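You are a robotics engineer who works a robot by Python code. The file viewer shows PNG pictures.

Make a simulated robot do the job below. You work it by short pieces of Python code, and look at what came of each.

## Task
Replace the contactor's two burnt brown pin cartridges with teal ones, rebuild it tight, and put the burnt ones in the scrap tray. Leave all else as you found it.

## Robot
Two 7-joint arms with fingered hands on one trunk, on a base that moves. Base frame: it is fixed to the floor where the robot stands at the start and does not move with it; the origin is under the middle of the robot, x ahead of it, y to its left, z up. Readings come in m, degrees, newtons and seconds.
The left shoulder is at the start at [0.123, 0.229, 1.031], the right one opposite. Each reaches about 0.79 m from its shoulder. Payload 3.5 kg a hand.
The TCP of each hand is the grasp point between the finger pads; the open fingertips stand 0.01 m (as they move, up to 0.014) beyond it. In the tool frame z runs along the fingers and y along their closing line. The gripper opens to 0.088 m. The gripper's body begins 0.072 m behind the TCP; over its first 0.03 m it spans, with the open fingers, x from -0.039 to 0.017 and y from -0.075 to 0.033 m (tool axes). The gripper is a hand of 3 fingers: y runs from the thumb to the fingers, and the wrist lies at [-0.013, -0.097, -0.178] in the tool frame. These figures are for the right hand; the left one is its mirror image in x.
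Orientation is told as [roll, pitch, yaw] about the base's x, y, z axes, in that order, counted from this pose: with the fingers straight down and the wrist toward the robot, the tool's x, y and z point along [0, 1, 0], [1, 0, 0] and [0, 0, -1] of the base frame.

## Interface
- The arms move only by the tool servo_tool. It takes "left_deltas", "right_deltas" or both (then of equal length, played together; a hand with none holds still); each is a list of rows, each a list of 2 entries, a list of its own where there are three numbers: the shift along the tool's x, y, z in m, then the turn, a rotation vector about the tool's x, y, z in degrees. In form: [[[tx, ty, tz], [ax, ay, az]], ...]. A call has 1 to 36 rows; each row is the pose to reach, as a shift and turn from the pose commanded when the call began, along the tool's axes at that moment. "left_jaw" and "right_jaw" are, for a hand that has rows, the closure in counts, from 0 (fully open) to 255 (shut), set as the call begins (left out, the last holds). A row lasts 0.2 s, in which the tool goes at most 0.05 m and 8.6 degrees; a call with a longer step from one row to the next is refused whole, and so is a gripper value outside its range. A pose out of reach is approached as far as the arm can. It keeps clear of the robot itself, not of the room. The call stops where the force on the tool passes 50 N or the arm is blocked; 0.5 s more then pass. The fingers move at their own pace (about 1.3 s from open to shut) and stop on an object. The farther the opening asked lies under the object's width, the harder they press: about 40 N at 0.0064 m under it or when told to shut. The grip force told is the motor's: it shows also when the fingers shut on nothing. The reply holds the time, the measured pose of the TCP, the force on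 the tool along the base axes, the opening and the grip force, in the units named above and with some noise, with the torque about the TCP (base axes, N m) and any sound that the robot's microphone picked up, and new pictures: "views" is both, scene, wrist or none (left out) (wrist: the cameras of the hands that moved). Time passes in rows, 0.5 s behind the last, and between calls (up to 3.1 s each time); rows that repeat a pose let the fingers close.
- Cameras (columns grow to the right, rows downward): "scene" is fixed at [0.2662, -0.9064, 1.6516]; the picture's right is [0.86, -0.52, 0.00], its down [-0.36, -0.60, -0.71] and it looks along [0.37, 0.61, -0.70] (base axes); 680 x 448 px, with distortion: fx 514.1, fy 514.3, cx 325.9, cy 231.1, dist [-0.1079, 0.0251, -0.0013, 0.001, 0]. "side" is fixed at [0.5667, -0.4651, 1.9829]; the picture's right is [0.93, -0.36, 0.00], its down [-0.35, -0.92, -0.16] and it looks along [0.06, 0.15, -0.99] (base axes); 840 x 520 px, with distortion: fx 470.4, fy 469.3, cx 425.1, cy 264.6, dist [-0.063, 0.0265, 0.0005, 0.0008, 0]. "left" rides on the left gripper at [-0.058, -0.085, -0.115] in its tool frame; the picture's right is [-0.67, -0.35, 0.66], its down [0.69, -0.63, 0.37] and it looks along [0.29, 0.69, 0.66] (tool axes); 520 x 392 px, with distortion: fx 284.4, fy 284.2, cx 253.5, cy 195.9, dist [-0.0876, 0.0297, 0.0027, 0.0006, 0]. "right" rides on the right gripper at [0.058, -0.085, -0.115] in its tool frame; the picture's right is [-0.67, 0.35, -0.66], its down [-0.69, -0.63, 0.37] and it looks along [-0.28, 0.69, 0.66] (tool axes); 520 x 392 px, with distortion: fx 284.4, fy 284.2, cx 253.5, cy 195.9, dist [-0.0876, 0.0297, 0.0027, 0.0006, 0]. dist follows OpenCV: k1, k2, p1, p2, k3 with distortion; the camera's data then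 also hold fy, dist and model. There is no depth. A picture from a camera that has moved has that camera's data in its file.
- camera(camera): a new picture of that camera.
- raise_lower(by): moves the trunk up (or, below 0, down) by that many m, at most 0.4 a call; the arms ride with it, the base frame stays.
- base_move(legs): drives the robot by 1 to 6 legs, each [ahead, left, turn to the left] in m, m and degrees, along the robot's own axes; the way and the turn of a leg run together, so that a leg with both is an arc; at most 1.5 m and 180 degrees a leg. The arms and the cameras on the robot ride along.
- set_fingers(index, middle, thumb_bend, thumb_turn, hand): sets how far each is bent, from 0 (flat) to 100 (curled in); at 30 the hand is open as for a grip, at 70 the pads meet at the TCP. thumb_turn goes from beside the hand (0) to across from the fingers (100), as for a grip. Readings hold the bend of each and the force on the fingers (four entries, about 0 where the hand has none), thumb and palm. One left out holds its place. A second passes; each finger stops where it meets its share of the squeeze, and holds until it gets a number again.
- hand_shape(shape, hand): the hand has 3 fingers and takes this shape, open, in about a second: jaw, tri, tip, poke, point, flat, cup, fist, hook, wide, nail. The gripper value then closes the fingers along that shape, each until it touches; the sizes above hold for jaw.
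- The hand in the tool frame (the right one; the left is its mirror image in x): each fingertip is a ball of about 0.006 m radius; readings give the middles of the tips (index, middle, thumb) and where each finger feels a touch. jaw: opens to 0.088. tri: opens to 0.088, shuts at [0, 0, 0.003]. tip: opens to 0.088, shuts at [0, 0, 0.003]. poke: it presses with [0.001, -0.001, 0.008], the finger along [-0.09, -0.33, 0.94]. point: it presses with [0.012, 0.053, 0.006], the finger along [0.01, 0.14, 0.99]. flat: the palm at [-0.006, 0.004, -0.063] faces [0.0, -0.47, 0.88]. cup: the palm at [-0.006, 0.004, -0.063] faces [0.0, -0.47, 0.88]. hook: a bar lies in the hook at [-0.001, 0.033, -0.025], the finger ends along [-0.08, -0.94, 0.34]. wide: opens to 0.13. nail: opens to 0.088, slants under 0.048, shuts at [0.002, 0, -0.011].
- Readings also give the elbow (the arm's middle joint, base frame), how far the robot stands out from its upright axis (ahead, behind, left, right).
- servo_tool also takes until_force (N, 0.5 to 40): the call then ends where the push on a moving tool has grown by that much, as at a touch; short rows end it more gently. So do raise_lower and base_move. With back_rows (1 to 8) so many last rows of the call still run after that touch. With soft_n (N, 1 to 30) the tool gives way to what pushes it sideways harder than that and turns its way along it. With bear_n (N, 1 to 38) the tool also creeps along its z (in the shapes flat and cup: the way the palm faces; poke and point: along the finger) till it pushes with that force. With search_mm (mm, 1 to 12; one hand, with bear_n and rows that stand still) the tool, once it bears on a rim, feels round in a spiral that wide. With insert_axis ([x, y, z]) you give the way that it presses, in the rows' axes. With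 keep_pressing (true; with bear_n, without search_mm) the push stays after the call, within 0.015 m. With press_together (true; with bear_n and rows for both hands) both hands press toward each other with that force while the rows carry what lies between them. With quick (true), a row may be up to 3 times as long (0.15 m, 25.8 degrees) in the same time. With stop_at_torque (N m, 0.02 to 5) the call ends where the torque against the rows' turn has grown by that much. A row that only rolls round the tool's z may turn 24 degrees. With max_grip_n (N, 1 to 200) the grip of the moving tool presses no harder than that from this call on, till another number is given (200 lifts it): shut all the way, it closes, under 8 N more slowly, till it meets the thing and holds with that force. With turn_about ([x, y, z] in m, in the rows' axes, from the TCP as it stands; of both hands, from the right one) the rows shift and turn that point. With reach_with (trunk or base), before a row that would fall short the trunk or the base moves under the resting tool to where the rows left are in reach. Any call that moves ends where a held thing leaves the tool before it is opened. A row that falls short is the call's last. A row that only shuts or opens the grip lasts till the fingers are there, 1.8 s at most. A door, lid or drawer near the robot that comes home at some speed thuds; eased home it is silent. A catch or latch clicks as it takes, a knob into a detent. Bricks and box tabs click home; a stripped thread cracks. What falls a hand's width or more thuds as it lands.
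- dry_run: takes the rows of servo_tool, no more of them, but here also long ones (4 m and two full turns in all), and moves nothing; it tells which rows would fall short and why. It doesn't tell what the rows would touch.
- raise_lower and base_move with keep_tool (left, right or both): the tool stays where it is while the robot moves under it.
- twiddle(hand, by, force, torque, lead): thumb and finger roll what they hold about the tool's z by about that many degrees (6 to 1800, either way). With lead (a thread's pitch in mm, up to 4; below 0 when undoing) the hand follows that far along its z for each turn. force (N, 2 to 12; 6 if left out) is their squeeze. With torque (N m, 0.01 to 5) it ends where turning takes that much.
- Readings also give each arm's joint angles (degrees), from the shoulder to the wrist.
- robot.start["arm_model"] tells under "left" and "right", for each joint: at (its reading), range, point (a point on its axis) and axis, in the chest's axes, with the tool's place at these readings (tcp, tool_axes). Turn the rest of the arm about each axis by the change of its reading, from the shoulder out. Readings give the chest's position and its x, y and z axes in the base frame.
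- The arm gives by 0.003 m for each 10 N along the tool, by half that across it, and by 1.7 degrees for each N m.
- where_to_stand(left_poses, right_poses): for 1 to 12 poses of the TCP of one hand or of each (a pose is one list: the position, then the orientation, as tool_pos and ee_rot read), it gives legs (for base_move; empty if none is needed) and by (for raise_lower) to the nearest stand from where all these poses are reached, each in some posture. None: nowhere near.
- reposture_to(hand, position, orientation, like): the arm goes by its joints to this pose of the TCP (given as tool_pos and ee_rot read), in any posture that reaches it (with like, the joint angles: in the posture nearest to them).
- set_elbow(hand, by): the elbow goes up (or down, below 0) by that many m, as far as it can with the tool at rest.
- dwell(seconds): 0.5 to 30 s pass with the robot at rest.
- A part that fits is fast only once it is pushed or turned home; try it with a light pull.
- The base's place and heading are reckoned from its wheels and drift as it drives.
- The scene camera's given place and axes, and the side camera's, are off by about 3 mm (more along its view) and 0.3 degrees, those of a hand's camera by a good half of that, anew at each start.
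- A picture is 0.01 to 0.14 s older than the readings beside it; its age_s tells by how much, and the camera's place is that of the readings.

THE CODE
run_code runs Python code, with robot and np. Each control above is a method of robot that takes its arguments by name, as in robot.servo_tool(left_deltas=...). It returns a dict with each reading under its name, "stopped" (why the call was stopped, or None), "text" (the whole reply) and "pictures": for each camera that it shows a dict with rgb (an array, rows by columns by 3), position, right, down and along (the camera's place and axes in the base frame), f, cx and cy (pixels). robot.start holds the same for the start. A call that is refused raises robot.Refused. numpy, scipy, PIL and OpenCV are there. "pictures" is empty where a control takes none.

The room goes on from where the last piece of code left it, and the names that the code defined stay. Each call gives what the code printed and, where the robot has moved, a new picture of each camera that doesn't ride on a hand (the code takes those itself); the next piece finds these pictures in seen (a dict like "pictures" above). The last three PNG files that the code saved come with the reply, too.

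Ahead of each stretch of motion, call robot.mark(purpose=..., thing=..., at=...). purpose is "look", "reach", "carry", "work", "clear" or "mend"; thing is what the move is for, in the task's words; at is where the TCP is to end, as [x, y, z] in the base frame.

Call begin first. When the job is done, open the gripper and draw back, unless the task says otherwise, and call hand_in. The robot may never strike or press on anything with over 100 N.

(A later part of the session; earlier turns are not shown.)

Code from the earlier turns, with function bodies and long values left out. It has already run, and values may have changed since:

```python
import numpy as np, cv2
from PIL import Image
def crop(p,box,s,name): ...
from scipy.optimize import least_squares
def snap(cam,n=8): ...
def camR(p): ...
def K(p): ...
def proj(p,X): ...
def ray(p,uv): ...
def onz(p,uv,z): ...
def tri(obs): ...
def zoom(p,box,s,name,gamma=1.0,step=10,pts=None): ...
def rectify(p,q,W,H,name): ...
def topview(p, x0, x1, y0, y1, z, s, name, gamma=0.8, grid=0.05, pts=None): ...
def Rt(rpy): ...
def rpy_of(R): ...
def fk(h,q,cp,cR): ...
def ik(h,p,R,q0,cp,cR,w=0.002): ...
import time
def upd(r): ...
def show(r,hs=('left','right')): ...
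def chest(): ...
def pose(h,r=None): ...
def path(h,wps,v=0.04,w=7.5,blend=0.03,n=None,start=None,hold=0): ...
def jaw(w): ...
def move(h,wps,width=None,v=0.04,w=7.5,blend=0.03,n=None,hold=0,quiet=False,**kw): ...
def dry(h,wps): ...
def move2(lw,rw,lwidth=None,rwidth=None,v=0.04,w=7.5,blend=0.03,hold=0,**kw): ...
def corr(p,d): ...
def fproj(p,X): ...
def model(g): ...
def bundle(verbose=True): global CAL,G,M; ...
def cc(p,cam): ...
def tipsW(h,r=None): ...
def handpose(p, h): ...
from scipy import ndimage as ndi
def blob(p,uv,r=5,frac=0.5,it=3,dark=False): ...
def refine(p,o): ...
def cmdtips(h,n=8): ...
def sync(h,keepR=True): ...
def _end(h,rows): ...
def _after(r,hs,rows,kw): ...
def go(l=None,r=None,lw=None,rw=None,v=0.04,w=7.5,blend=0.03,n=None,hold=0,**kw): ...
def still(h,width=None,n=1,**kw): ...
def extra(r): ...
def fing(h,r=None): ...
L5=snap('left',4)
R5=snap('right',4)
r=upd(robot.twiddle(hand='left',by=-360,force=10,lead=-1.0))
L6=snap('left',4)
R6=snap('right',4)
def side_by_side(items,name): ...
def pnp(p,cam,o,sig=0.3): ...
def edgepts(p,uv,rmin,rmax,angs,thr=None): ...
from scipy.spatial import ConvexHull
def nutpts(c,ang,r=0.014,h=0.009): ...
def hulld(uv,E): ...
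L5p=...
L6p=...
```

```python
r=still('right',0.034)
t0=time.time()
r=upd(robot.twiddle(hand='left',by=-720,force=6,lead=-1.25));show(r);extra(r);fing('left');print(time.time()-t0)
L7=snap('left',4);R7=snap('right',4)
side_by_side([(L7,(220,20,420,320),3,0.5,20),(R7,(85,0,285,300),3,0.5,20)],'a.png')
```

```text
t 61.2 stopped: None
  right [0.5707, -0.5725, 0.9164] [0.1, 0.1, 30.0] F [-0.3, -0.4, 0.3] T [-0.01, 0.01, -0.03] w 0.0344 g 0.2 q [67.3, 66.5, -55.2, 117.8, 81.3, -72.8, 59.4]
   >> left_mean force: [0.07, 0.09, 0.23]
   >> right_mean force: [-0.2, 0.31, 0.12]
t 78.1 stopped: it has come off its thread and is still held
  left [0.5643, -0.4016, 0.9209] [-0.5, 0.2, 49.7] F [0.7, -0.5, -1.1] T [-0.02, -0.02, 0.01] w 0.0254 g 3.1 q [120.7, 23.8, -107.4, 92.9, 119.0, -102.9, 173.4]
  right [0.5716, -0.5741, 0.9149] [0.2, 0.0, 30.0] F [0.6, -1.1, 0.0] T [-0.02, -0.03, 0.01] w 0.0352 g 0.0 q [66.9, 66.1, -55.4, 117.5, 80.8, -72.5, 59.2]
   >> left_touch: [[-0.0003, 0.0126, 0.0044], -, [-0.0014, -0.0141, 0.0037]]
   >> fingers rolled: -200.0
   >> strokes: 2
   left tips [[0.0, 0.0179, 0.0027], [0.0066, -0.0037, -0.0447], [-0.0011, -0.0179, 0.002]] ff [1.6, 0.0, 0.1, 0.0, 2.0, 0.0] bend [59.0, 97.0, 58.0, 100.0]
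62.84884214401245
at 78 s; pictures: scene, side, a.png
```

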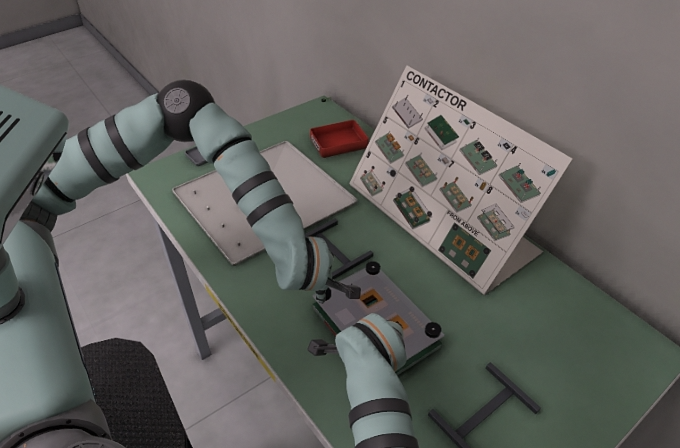

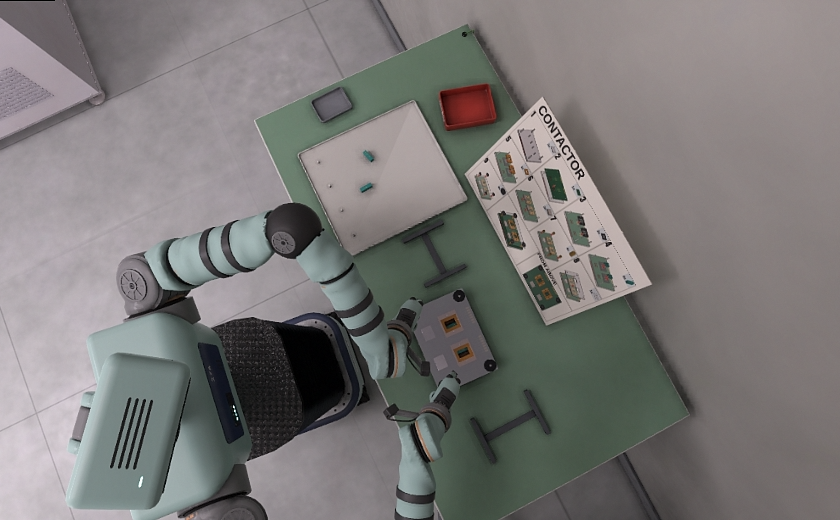

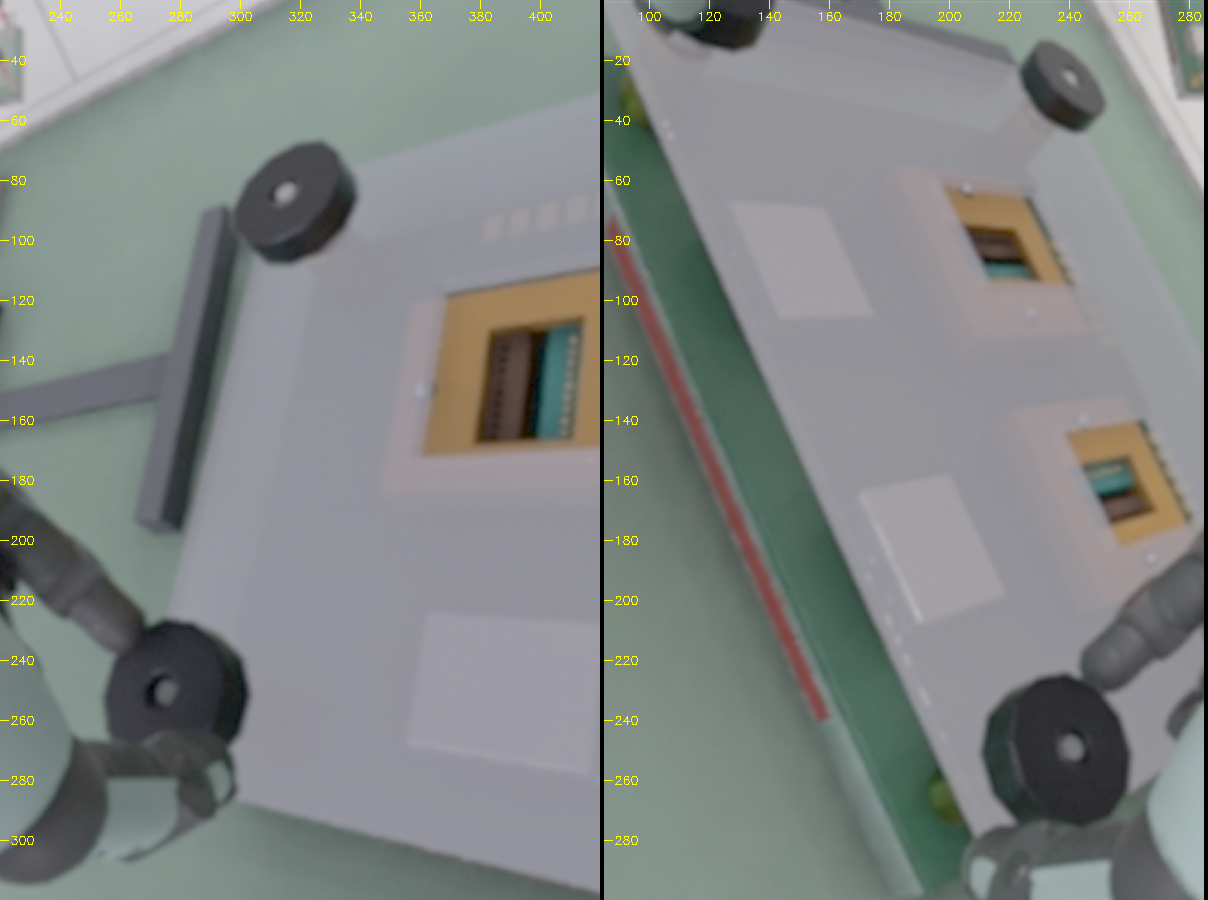

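```python
L7p=pnp(L7,'left',refine(L7,{'B':(315,84),'d1':(360.7,149.7)}))
zoom(L7,(235,200,335,300),8,'b.png',0.5,pts=fproj(L7p,np.array([M['A'],M['A']+[0,0,.003],M['A']+[0,0,.006]])))
def fitnut(p,cen,angs,xy,z0=0.918,rr=(16,30)):
    E=edgepts(p,cen,*rr,angs)
    best=min((least_squares(lambda x:hulld(fproj(p,nutpts([*xy,x[0]],x[1],0.0136,0.009)),E),[z0,a0],x_scale=[1e-3,.1],loss='soft_l1',f_scale=0.3) for a0 in(0,.17,.35)),key=lambda s:s.cost)
    print('top z',best.x[0],'ang',np.degrees(best.x[1])%30,best.cost)
fitnut(L7p,(279,250),np.r_[-100:25:6,150:215:6],M['A'][:2])
zoom(L7,(260,40,520,330),4,'a.png',0.6)
print(sync('left'))
```

```text
moved d1 (360.7, 149.7) (np.float64(359.61), np.float64(149.65))
pnp [ 0.0002 -0.      0.0004 -0.0004  0.0002 -0.0001] 0.17
top z 0.9184621309188578 ang 1.0925268318969679 2.327404109260778
[ 0.5636 -0.4008  0.9222]
at 78 s; pictures: scene, side, b.png, a.png
```

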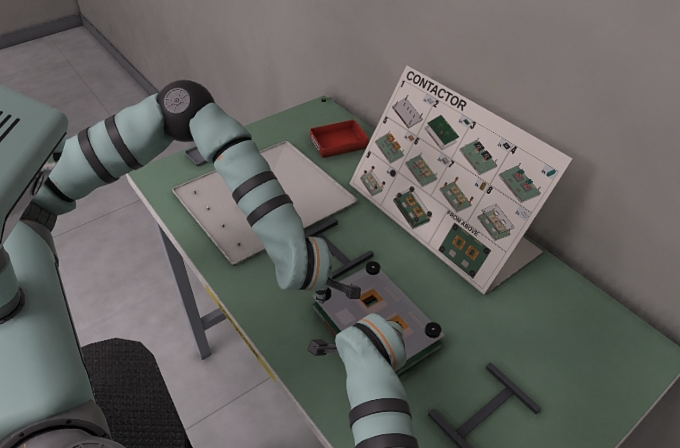

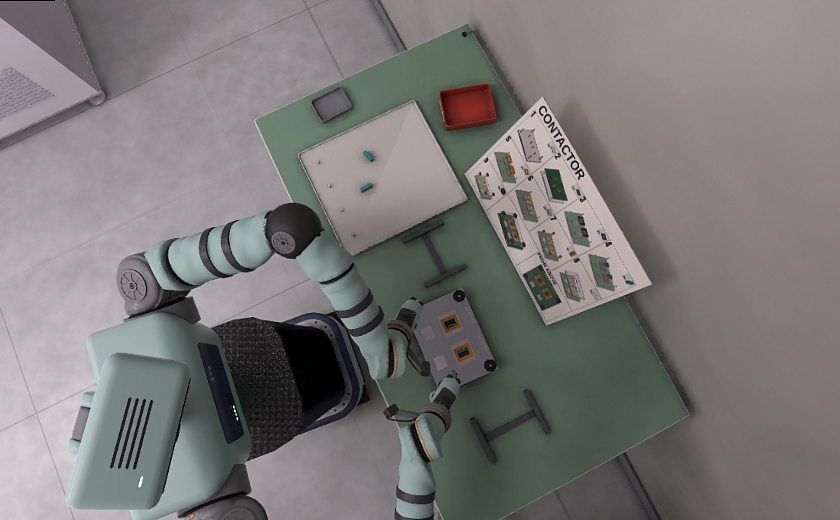

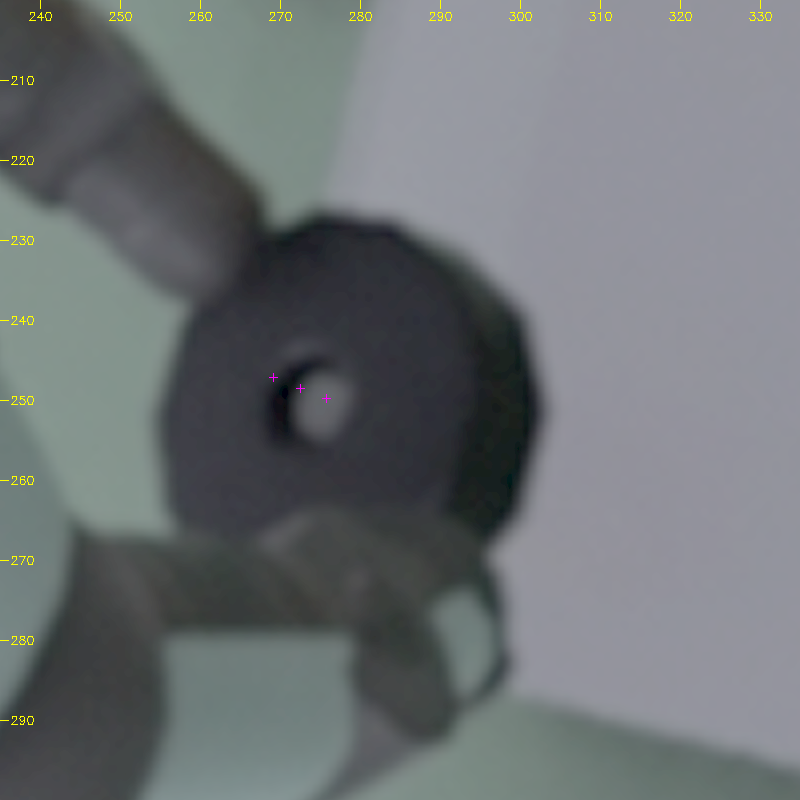

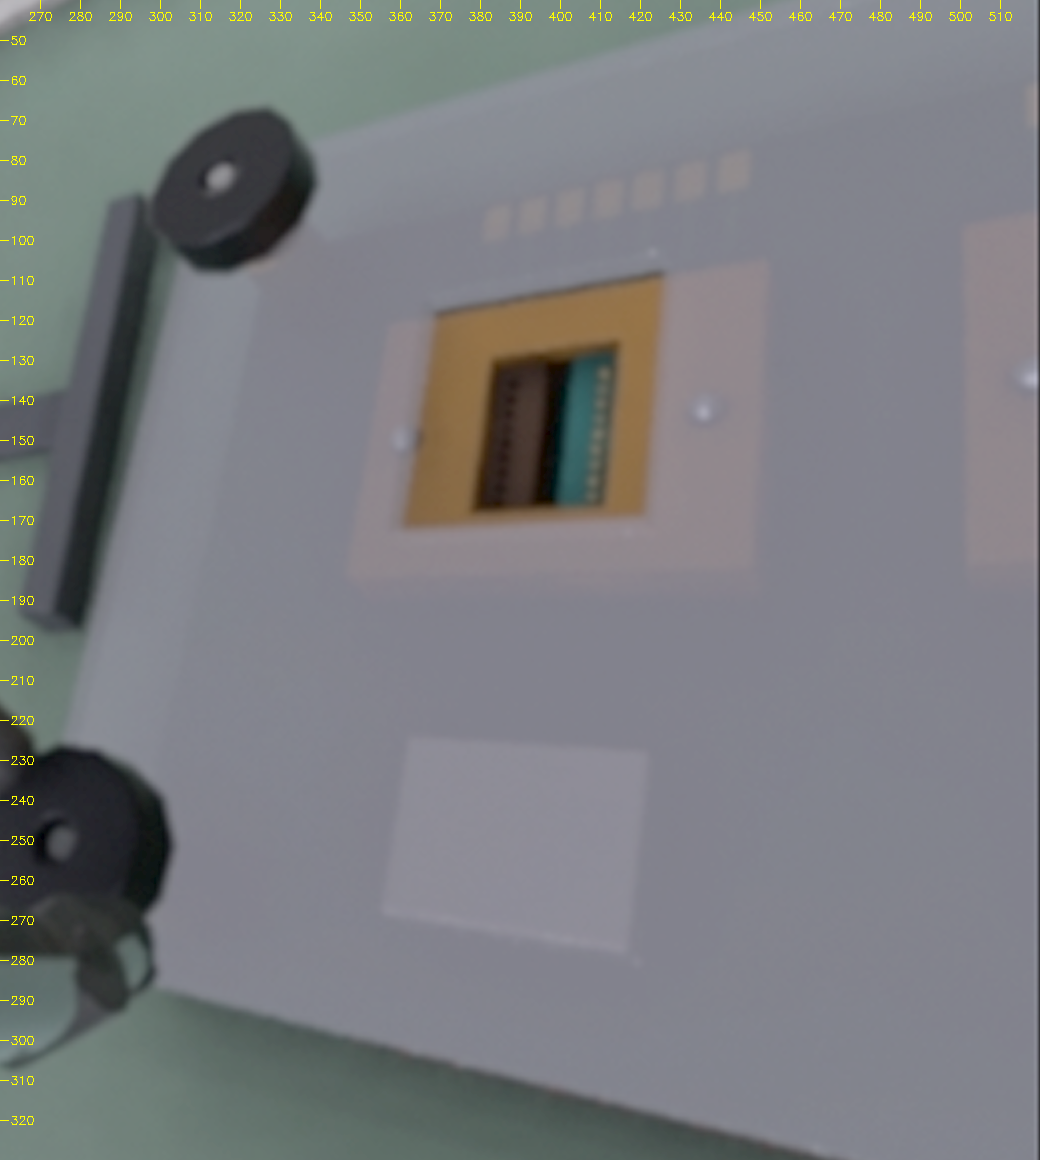

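```python
robot.mark(purpose='work',thing='front left thumb nut',at=[0.5636,-0.402,0.917])
r=still('left',0.036)
r=go(l=[([*M['A'][:2],0.9165],[0,0,-45])])
r=upd(robot.twiddle(hand='left',by=-720,force=10,lead=-1.25));show(r);extra(r);fing('left')
L8=snap('left',4);R8=snap('right',4)
side_by_side([(L8,(220,20,420,320),3,0.5,20),(R8,(85,0,285,300),3,0.5,20)],'a.png')
```

```text
t 79.6 stopped: None
  left [0.5643, -0.4021, 0.923] [-0.5, 0.2, 49.7] F [0.2, 0.3, -0.3] T [-0.03, -0.01, 0.01] w 0.036 g 0.1 q [120.8, 23.8, -107.4, 92.9, 119.1, -103.0, 173.3]
   >> left_mean force: [-0.1, -0.13, -0.35]
   >> right_mean force: [0.1, 0.1, 0.13]
t 83.4 stopped: None
  left [0.5625, -0.4026, 0.9167] [0.2, 0.0, -45.1] F [0.3, 0.0, -0.4] T [0.0, 0.04, -0.01] w 0.036 g 0.1 q [102.6, 50.9, -92.8, 110.5, 78.7, -50.8, 64.6]
   cmd {'left': array([ 0.5636, -0.402 ,  0.9165])}
t 143.7 stopped: None
  left [0.5646, -0.4037, 0.9188] [-0.4, 0.2, -45.7] F [-0.3, -0.4, 0.1] T [0.02, -0.02, -0.02] w 0.0312 g 0.1 q [94.7, 50.6, -82.6, 109.5, 81.4, -58.1, 60.3]
  right [0.5716, -0.5736, 0.915] [0.1, 0.1, 30.0] F [0.7, -0.7, -0.7] T [0.0, -0.02, 0.0] w 0.0352 g 0.1 q [67.5, 66.6, -55.1, 118.0, 81.6, -72.9, 59.5]
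   >> left_mean force: [0.05, -0.35, 0.07]
   >> right_mean force: [0.04, 0.13, 0.12]
   >> fingers rolled: -720.0
   >> strokes: 6
   left tips [[0.0001, 0.0222, 0.003], [0.007, -0.0028, -0.0392], [-0.0003, -0.0226, 0.001]] ff [0.0, 0.1, 0.1, 0.0, 0.0, 0.0] bend [55.0, 93.0, 56.0, 100.0]
at 144 s; pictures: scene, side, a.png
```

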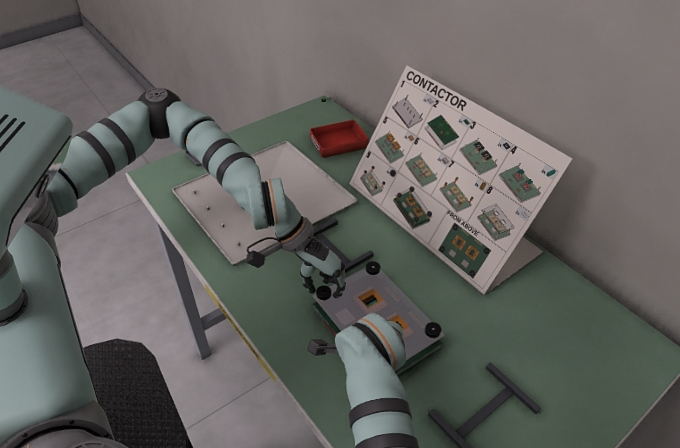

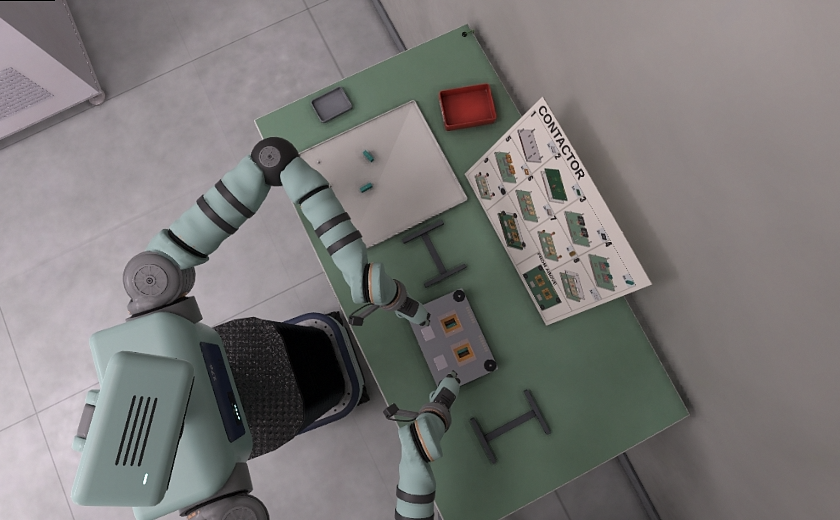

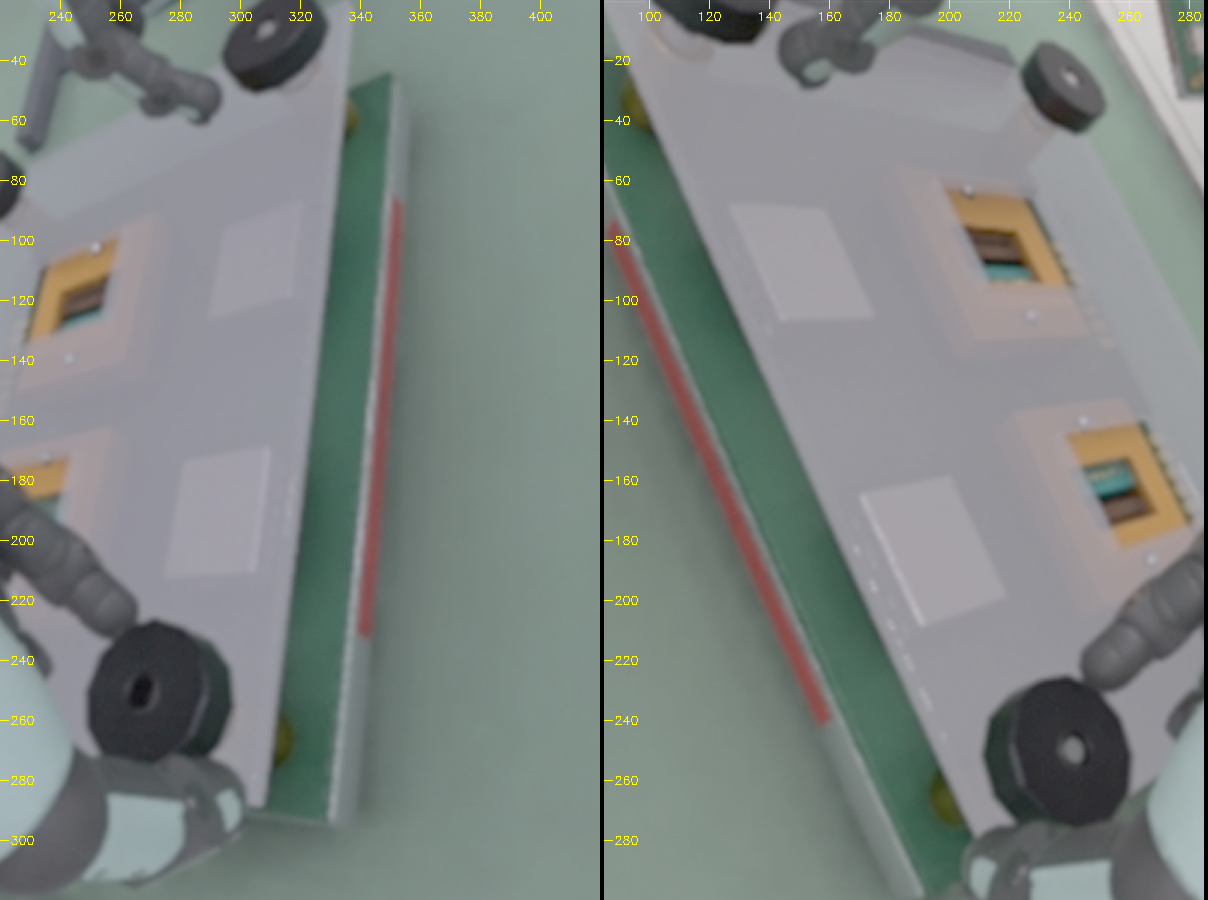

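```python
L8p=pnp(L8,'left',refine(L8,{'D':(308.5,29.5),'d4':(251.5,102.3),'d3':(243,139.3),'d2':(235.2,172.3),'brdD':(350.5,44),'brdA':(329.5,294.5)}))
fitnut(L8p,(273,250),np.r_[-95:45:6,155:215:6],M['A'][:2])
zoom(L8,(225,200,325,300),8,'b.png',0.5,pts=fproj(L8p,np.array([M['A'],M['A']+[0,0,.003],M['A']+[0,0,.006]])))
print(sync('left'))
side_by_side([(R5,(85,0,155,40),6,0.5),(R6,(85,0,155,40),6,0.5),(R8,(85,0,155,40),6,0.5)],'c.png')
```

```text
moved d2 (235.2, 172.3) (np.float64(234.49), np.float64(171.42))
pnp [ 0.0009 -0.001   0.0006 -0.0004  0.001  -0.0007] 0.63
top z 0.9204887907878438 ang 4.861699942314169 0.8374637533963021
[ 0.5654 -0.4033  0.9185]
at 144 s; pictures: scene, side, b.png, c.png
```

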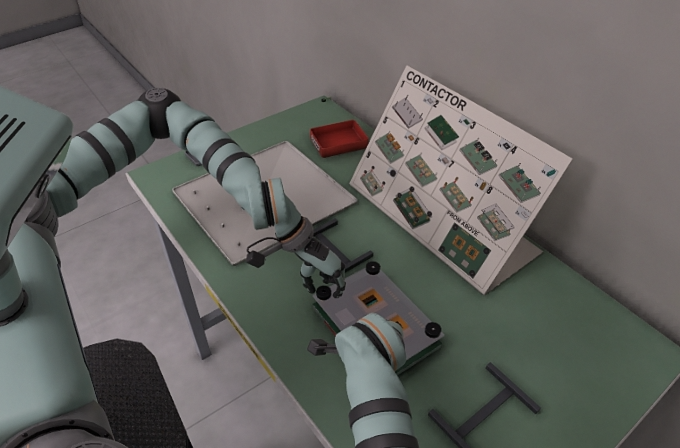

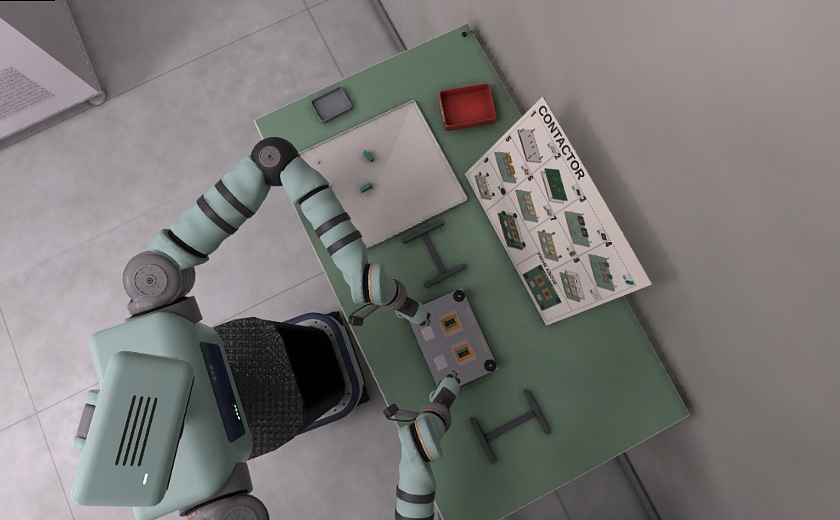

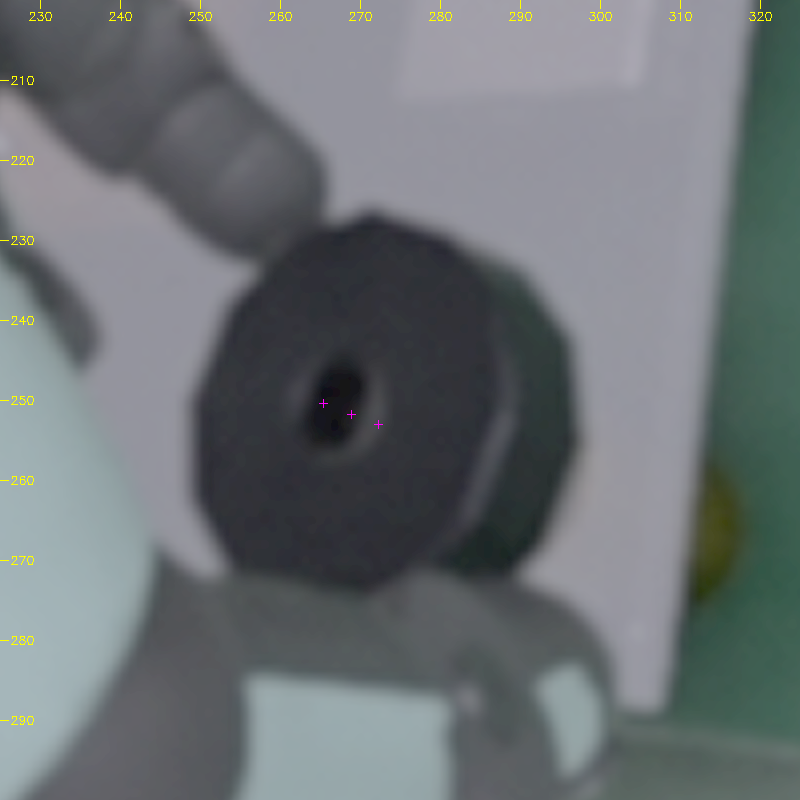

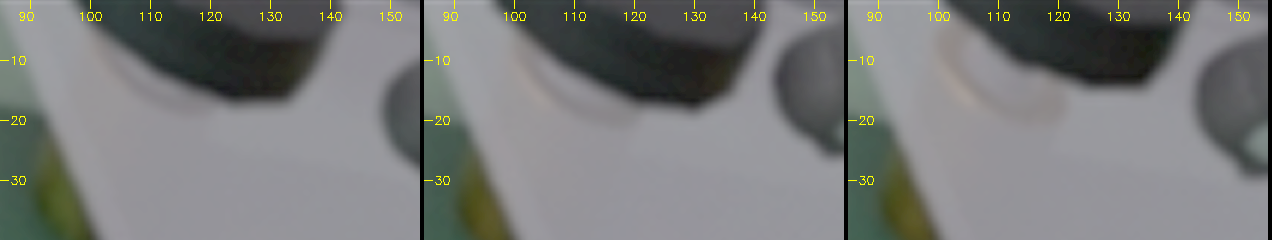

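```python
t0=time.time()
r=upd(robot.twiddle(hand='left',by=-1800,force=10,lead=-1.0));show(r);extra(r);fing('left');print(time.time()-t0)
L9=snap('left',4);R9=snap('right',4)
side_by_side([(L9,(220,20,420,320),3,0.5,20),(R9,(85,0,285,300),3,0.5,20)],'a.png')
```

```text
t 162.4 stopped: it has come off its thread and is still held
  left [0.5644, -0.4008, 0.9245] [-0.4, 0.3, 44.7] F [0.3, 0.0, 0.1] T [0.0, -0.01, -0.01] w 0.0225 g 9.8 q [115.7, 27.3, -99.8, 95.8, 115.0, -110.4, 173.0]
  right [0.5715, -0.5741, 0.915] [0.2, 0.0, 30.0] F [-0.1, 0.4, 0.1] T [0.02, 0.01, -0.01] w 0.0352 g 0.1 q [67.5, 66.6, -55.1, 118.0, 81.6, -73.0, 59.5]
   >> left_touch: [[0.0003, 0.0131, 0.0031], -, [-0.0006, -0.0132, 0.0019]]
   >> fingers rolled: -270.0
   >> strokes: 3
   left tips [[0.0008, 0.0162, 0.003], [0.0071, -0.0015, -0.0487], [0.0007, -0.0173, 0.0026]] ff [8.7, 0.0, 0.1, 0.0, 8.6, 0.1] bend [61.0, 100.0, 60.0, 100.0]
42.26305294036865
at 162 s; pictures: scene, side, a.png
```

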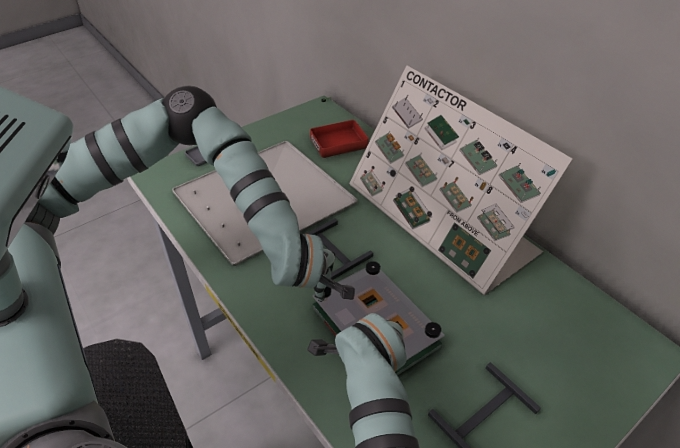

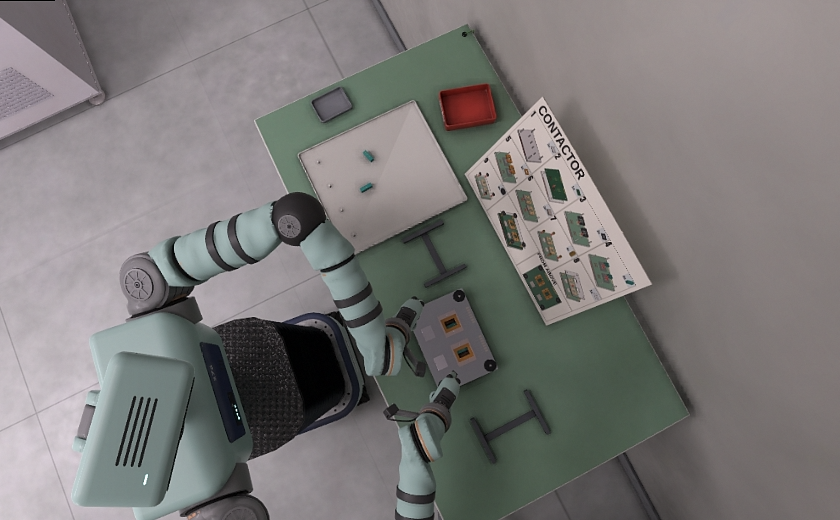

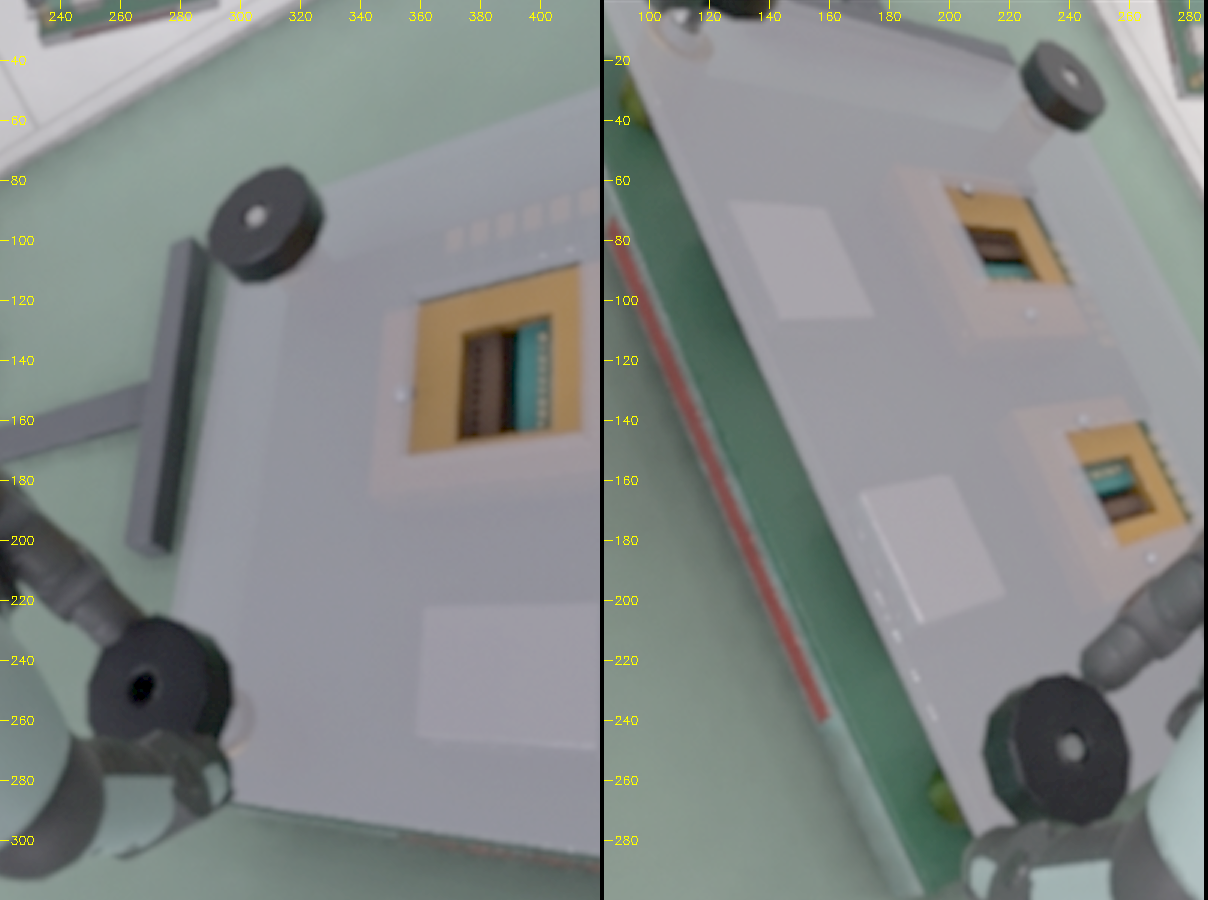

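```python
p=sync('left');print(p)
PARK={'A':np.array([0.535,-0.315]),'B':np.array([0.545,-0.255]),'D':np.array([0.535,-0.655]),'C':np.array([0.54,-0.715])}
robot.mark(purpose='carry',thing='front left thumb nut',at=[*PARK['A'],0.875])
r=go(l=[(p+[0,0,0.012],None)],v=0.008,until_force=6)
R10=snap('right',3);fing('left')
if not r['stopped']:
    r=go(l=[(p+[0,0,0.03],[0,0,35]),([*PARK['A'],0.93],[0,0,-20]),([*PARK['A'],0.885],[0,0,-30])],w=8,blend=0.025)
    fing('left')
L10=snap('left',3)
side_by_side([(L10,(180,100,420,340),3,0.5,20),(R10,(85,0,185,100),5,0.5,20)],'a.png')
```

```text
[ 0.5654 -0.4023  0.9246]
t 163.3 stopped: None
  left [0.5636, -0.4019, 0.9355] [-0.4, 0.3, 44.7] F [-0.1, -0.2, -0.1] T [-0.01, -0.02, 0.03] w 0.0195 g 40.4 q [117.1, 27.8, -99.4, 95.9, 116.6, -110.9, 172.5]
   >> left_touch: [[-0.0004, 0.0171, 0.0038], -, [0.0005, -0.009, 0.001]]
   cmd {'left': array([ 0.5649, -0.4017,  0.9366])}
   left tips [[-0.0003, 0.0189, 0.0031], [0.0071, -0.0015, -0.0487], [-0.0005, -0.0123, 0.0015]] ff [33.2, 0.1, 0.1, 0.1, 33.1, 0.0] bend [58.0, 100.0, 61.0, 100.0]
t 166.0 stopped: None
  left [0.5345, -0.3131, 0.885] [0.2, -0.4, -29.7] F [-0.4, -0.1, -0.2] T [0.06, -0.02, -0.05] w 0.0199 g 39.7 q [86.6, 64.0, -84.1, 125.4, 65.9, -65.1, 84.1]
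   >> left_touch: [[0.0002, 0.0166, 0.003], -, [0.0019, -0.0093, 0.0012]]
   cmd {'left': array([ 0.535, -0.315,  0.885])}
   left tips [[-0.0003, 0.0189, 0.0031], [0.0071, -0.0015, -0.0487], [0.0016, -0.0115, 0.0009]] ff [33.4, 0.1, 0.0, 0.0, 33.3, 0.1] bend [58.0, 100.0, 61.0, 100.0]
at 166 s; pictures: scene, side, a.png
```

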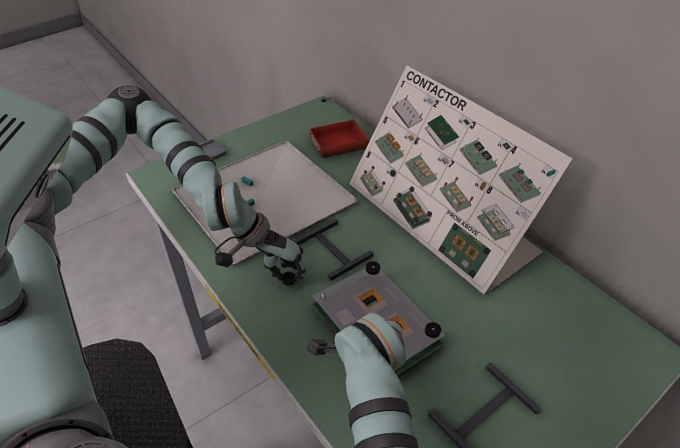

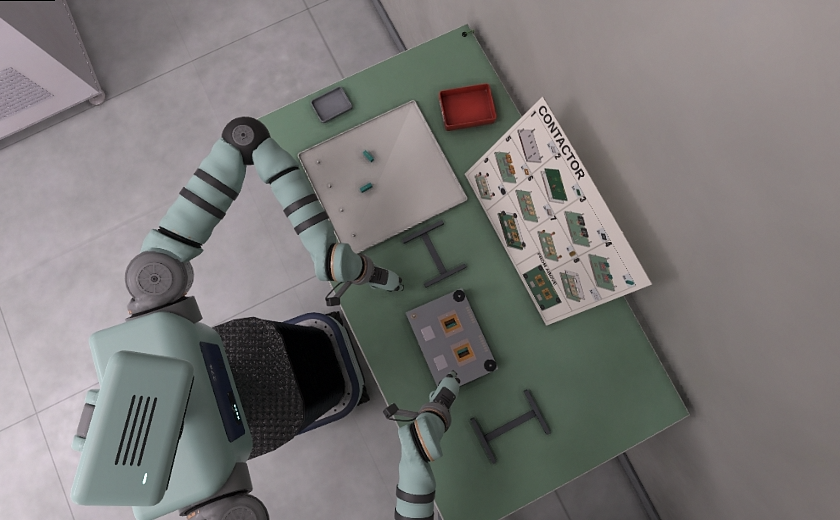

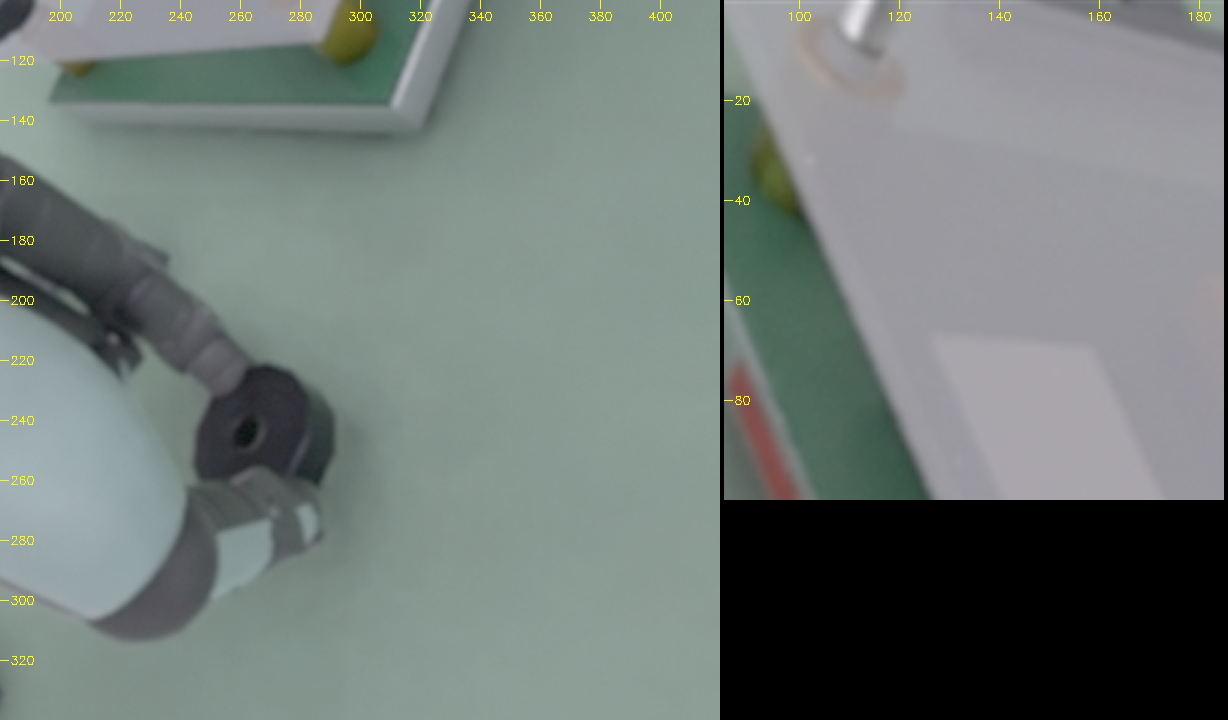

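```python
r=go(l=[([*PARK['A'],0.868],None)],v=0.003,until_force=3,max_grip_n=12);fing('left')
L11=snap('left',3)
zoom(L11,(180,100,420,340),4,'a.png',0.5,20)
```

```text
t 167.9 stopped: stopped in row 7 (left hand): the force on the tool changed by as much as was asked; the commanded pose now lies on the row's line, as far along as the tool got
  left [0.5351, -0.3166, 0.8718] [0.1, -0.3, -30.2] F [-0.3, 0.4, 1.4] T [0.02, -0.02, 0.02] w 0.0199 g 11.8 q [84.9, 63.0, -84.4, 124.3, 63.8, -64.2, 83.7]
   >> left_touch: [[0.0002, 0.0128, 0.0026], -, [-0.0011, -0.0132, 0.0031]]
   >> stopped in row 7 (left hand): the force on the tool changed by as much as was asked; the commanded pose now lies on the row's line, as far along as the tool got
   cmd {'left': array([ 0.5353, -0.3154,  0.8719])}
   left tips [[0.0005, 0.0145, 0.0024], [0.0069, -0.0012, -0.0488], [-0.0012, -0.0167, 0.0021]] ff [11.3, 0.0, 0.1, 0.0, 11.4, 0.0] bend [61.0, 100.0, 60.0, 100.0]
at 168 s; pictures: scene, side, a.png
```

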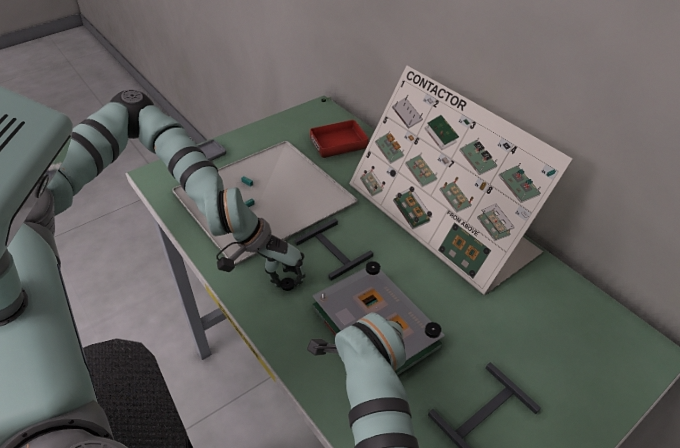

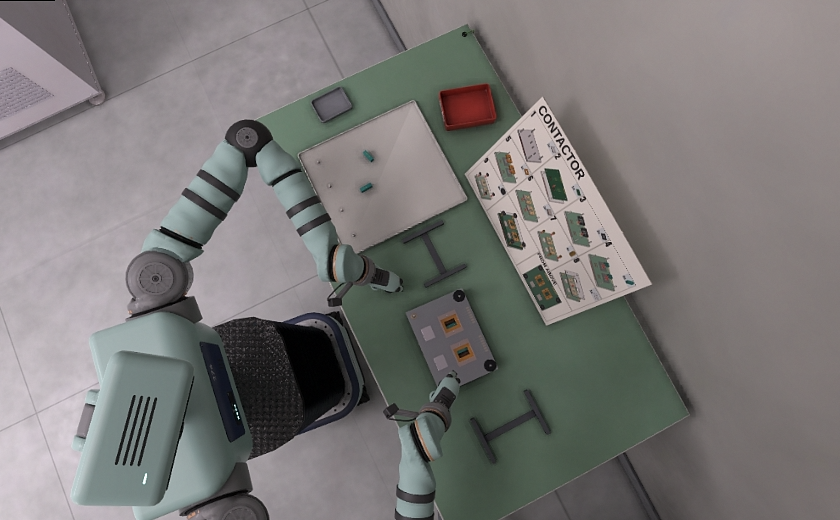

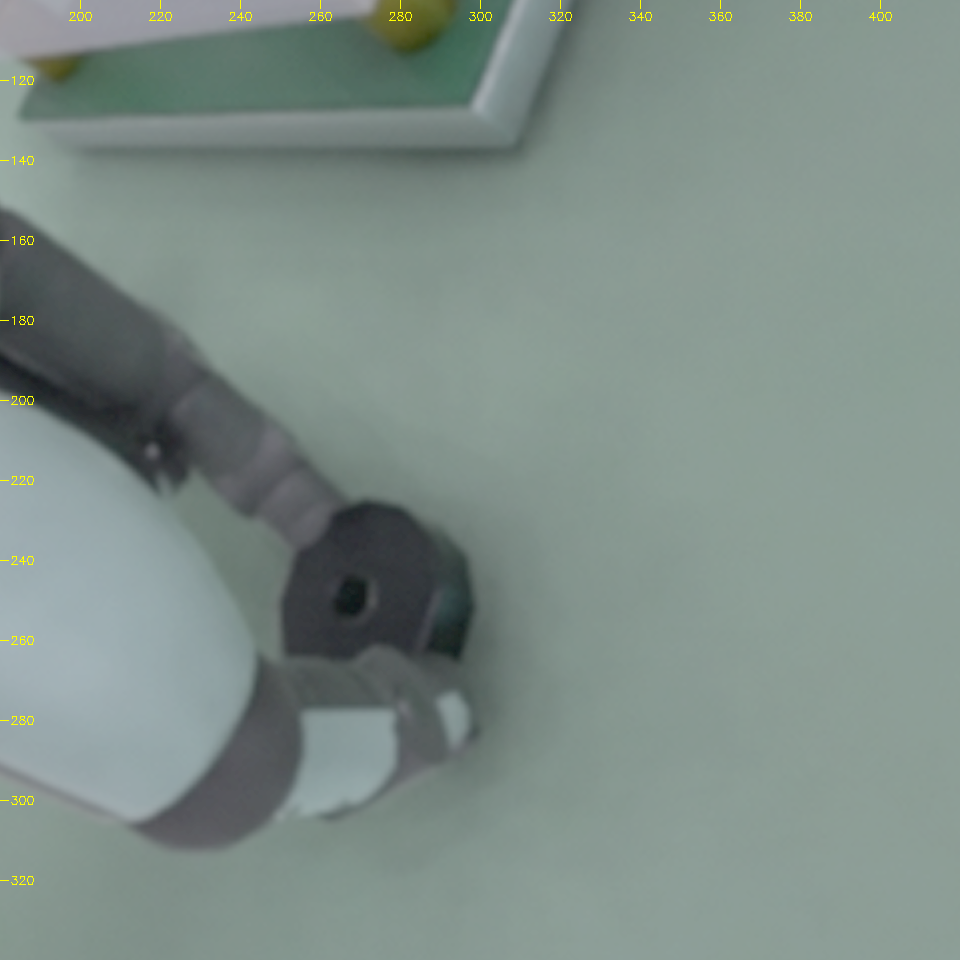

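```python
robot.mark(purpose='clear',thing='front left thumb nut',at=[*PARK['A'],0.872])
r=still('left',0.042)
L12=snap('left',3)
robot.mark(purpose='reach',thing='back left thumb nut',at=[*M['B'][:2],0.915])
r=go(l=[([*PARK['A'],0.93],None),([0.60,-0.35,0.95],[0,0,-38]),([*M['B'][:2],0.945],[0,0,-45]),([*M['B'][:2],0.915],[0,0,-45])],v=0.03,blend=0.025);fing('left')
robot.mark(purpose='work',thing='front right thumb nut',at=[*M['D'][:2],0.916])
r=upd(robot.twiddle(hand='right',by=-120,force=10,lead=-1.0));show(r);extra(r);fing('right')
L13=snap('left',3);R13=snap('right',3)
zoom(L12,(180,100,420,340),3,'b.png',0.5,20)
side_by_side([(L13,(200,0,480,330),2,0.6,20,proj(cc(L13,'left'),list(M.values()))),(R13,(30,0,310,330),2,0.6,20,proj(cc(R13,'right'),list(M.values())))],'a.png')
```

```text
t 170.0 stopped: None
  left [0.5349, -0.3157, 0.8717] [0.1, -0.3, -30.2] F [0.1, -0.4, -0.2] T [0.02, 0.01, 0.03] w 0.0409 g 0.1 q [84.8, 62.8, -84.4, 124.3, 63.6, -64.3, 83.8]
   >> left_mean force: [-0.12, 0.02, 0.48]
   >> right_mean force: [0.03, -0.17, -0.08]
t 172.4 stopped: None
  left [0.6764, -0.3971, 0.9141] [0.3, -0.1, -44.9] F [0.4, 0.0, 1.0] T [-0.02, 0.01, -0.01] w 0.0409 g 0.1 q [92.4, 41.4, -78.1, 80.2, 94.5, -55.3, 32.8]
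   cmd {'left': array([ 0.6759, -0.3968,  0.915 ])}
   left tips [[0.0005, 0.0266, 0.0041], [0.007, -0.0026, -0.0396], [0.0005, -0.0276, 0.0027]] ff [0.0, 0.0, 0.0, 0.0, 0.1, 0.1] bend [51.0, 93.0, 51.0, 100.0]
t 189.9 stopped: None
  left [0.6759, -0.3982, 0.9153] [0.3, -0.1, -44.9] F [1.3, -0.6, -0.3] T [-0.03, 0.02, -0.03] w 0.0409 g 0.0 q [92.4, 41.5, -78.1, 80.3, 94.4, -55.3, 32.9]
  right [0.5721, -0.5724, 0.9171] [0.3, 0.1, 30.1] F [0.4, -0.7, -0.8] T [-0.02, 0.01, 0.01] w 0.0302 g 0.0 q [69.3, 67.4, -57.2, 118.0, 81.5, -71.4, 59.6]
   >> left_mean force: [-0.04, 0.13, 0.03]
   >> right_mean force: [0.38, -0.08, -0.18]
   >> fingers rolled: -120.0
   >> strokes: 3
   right tips [[0.0002, 0.0223, 0.0045], [-0.0075, -0.0034, -0.0391], [-0.0001, -0.0218, 0.0027]] ff [0.0, 0.1, 0.0, 0.0, 0.0, 0.0] bend [55.0, 94.0, 55.0, 100.0]
at 190 s; pictures: scene, side, b.png, a.png
```

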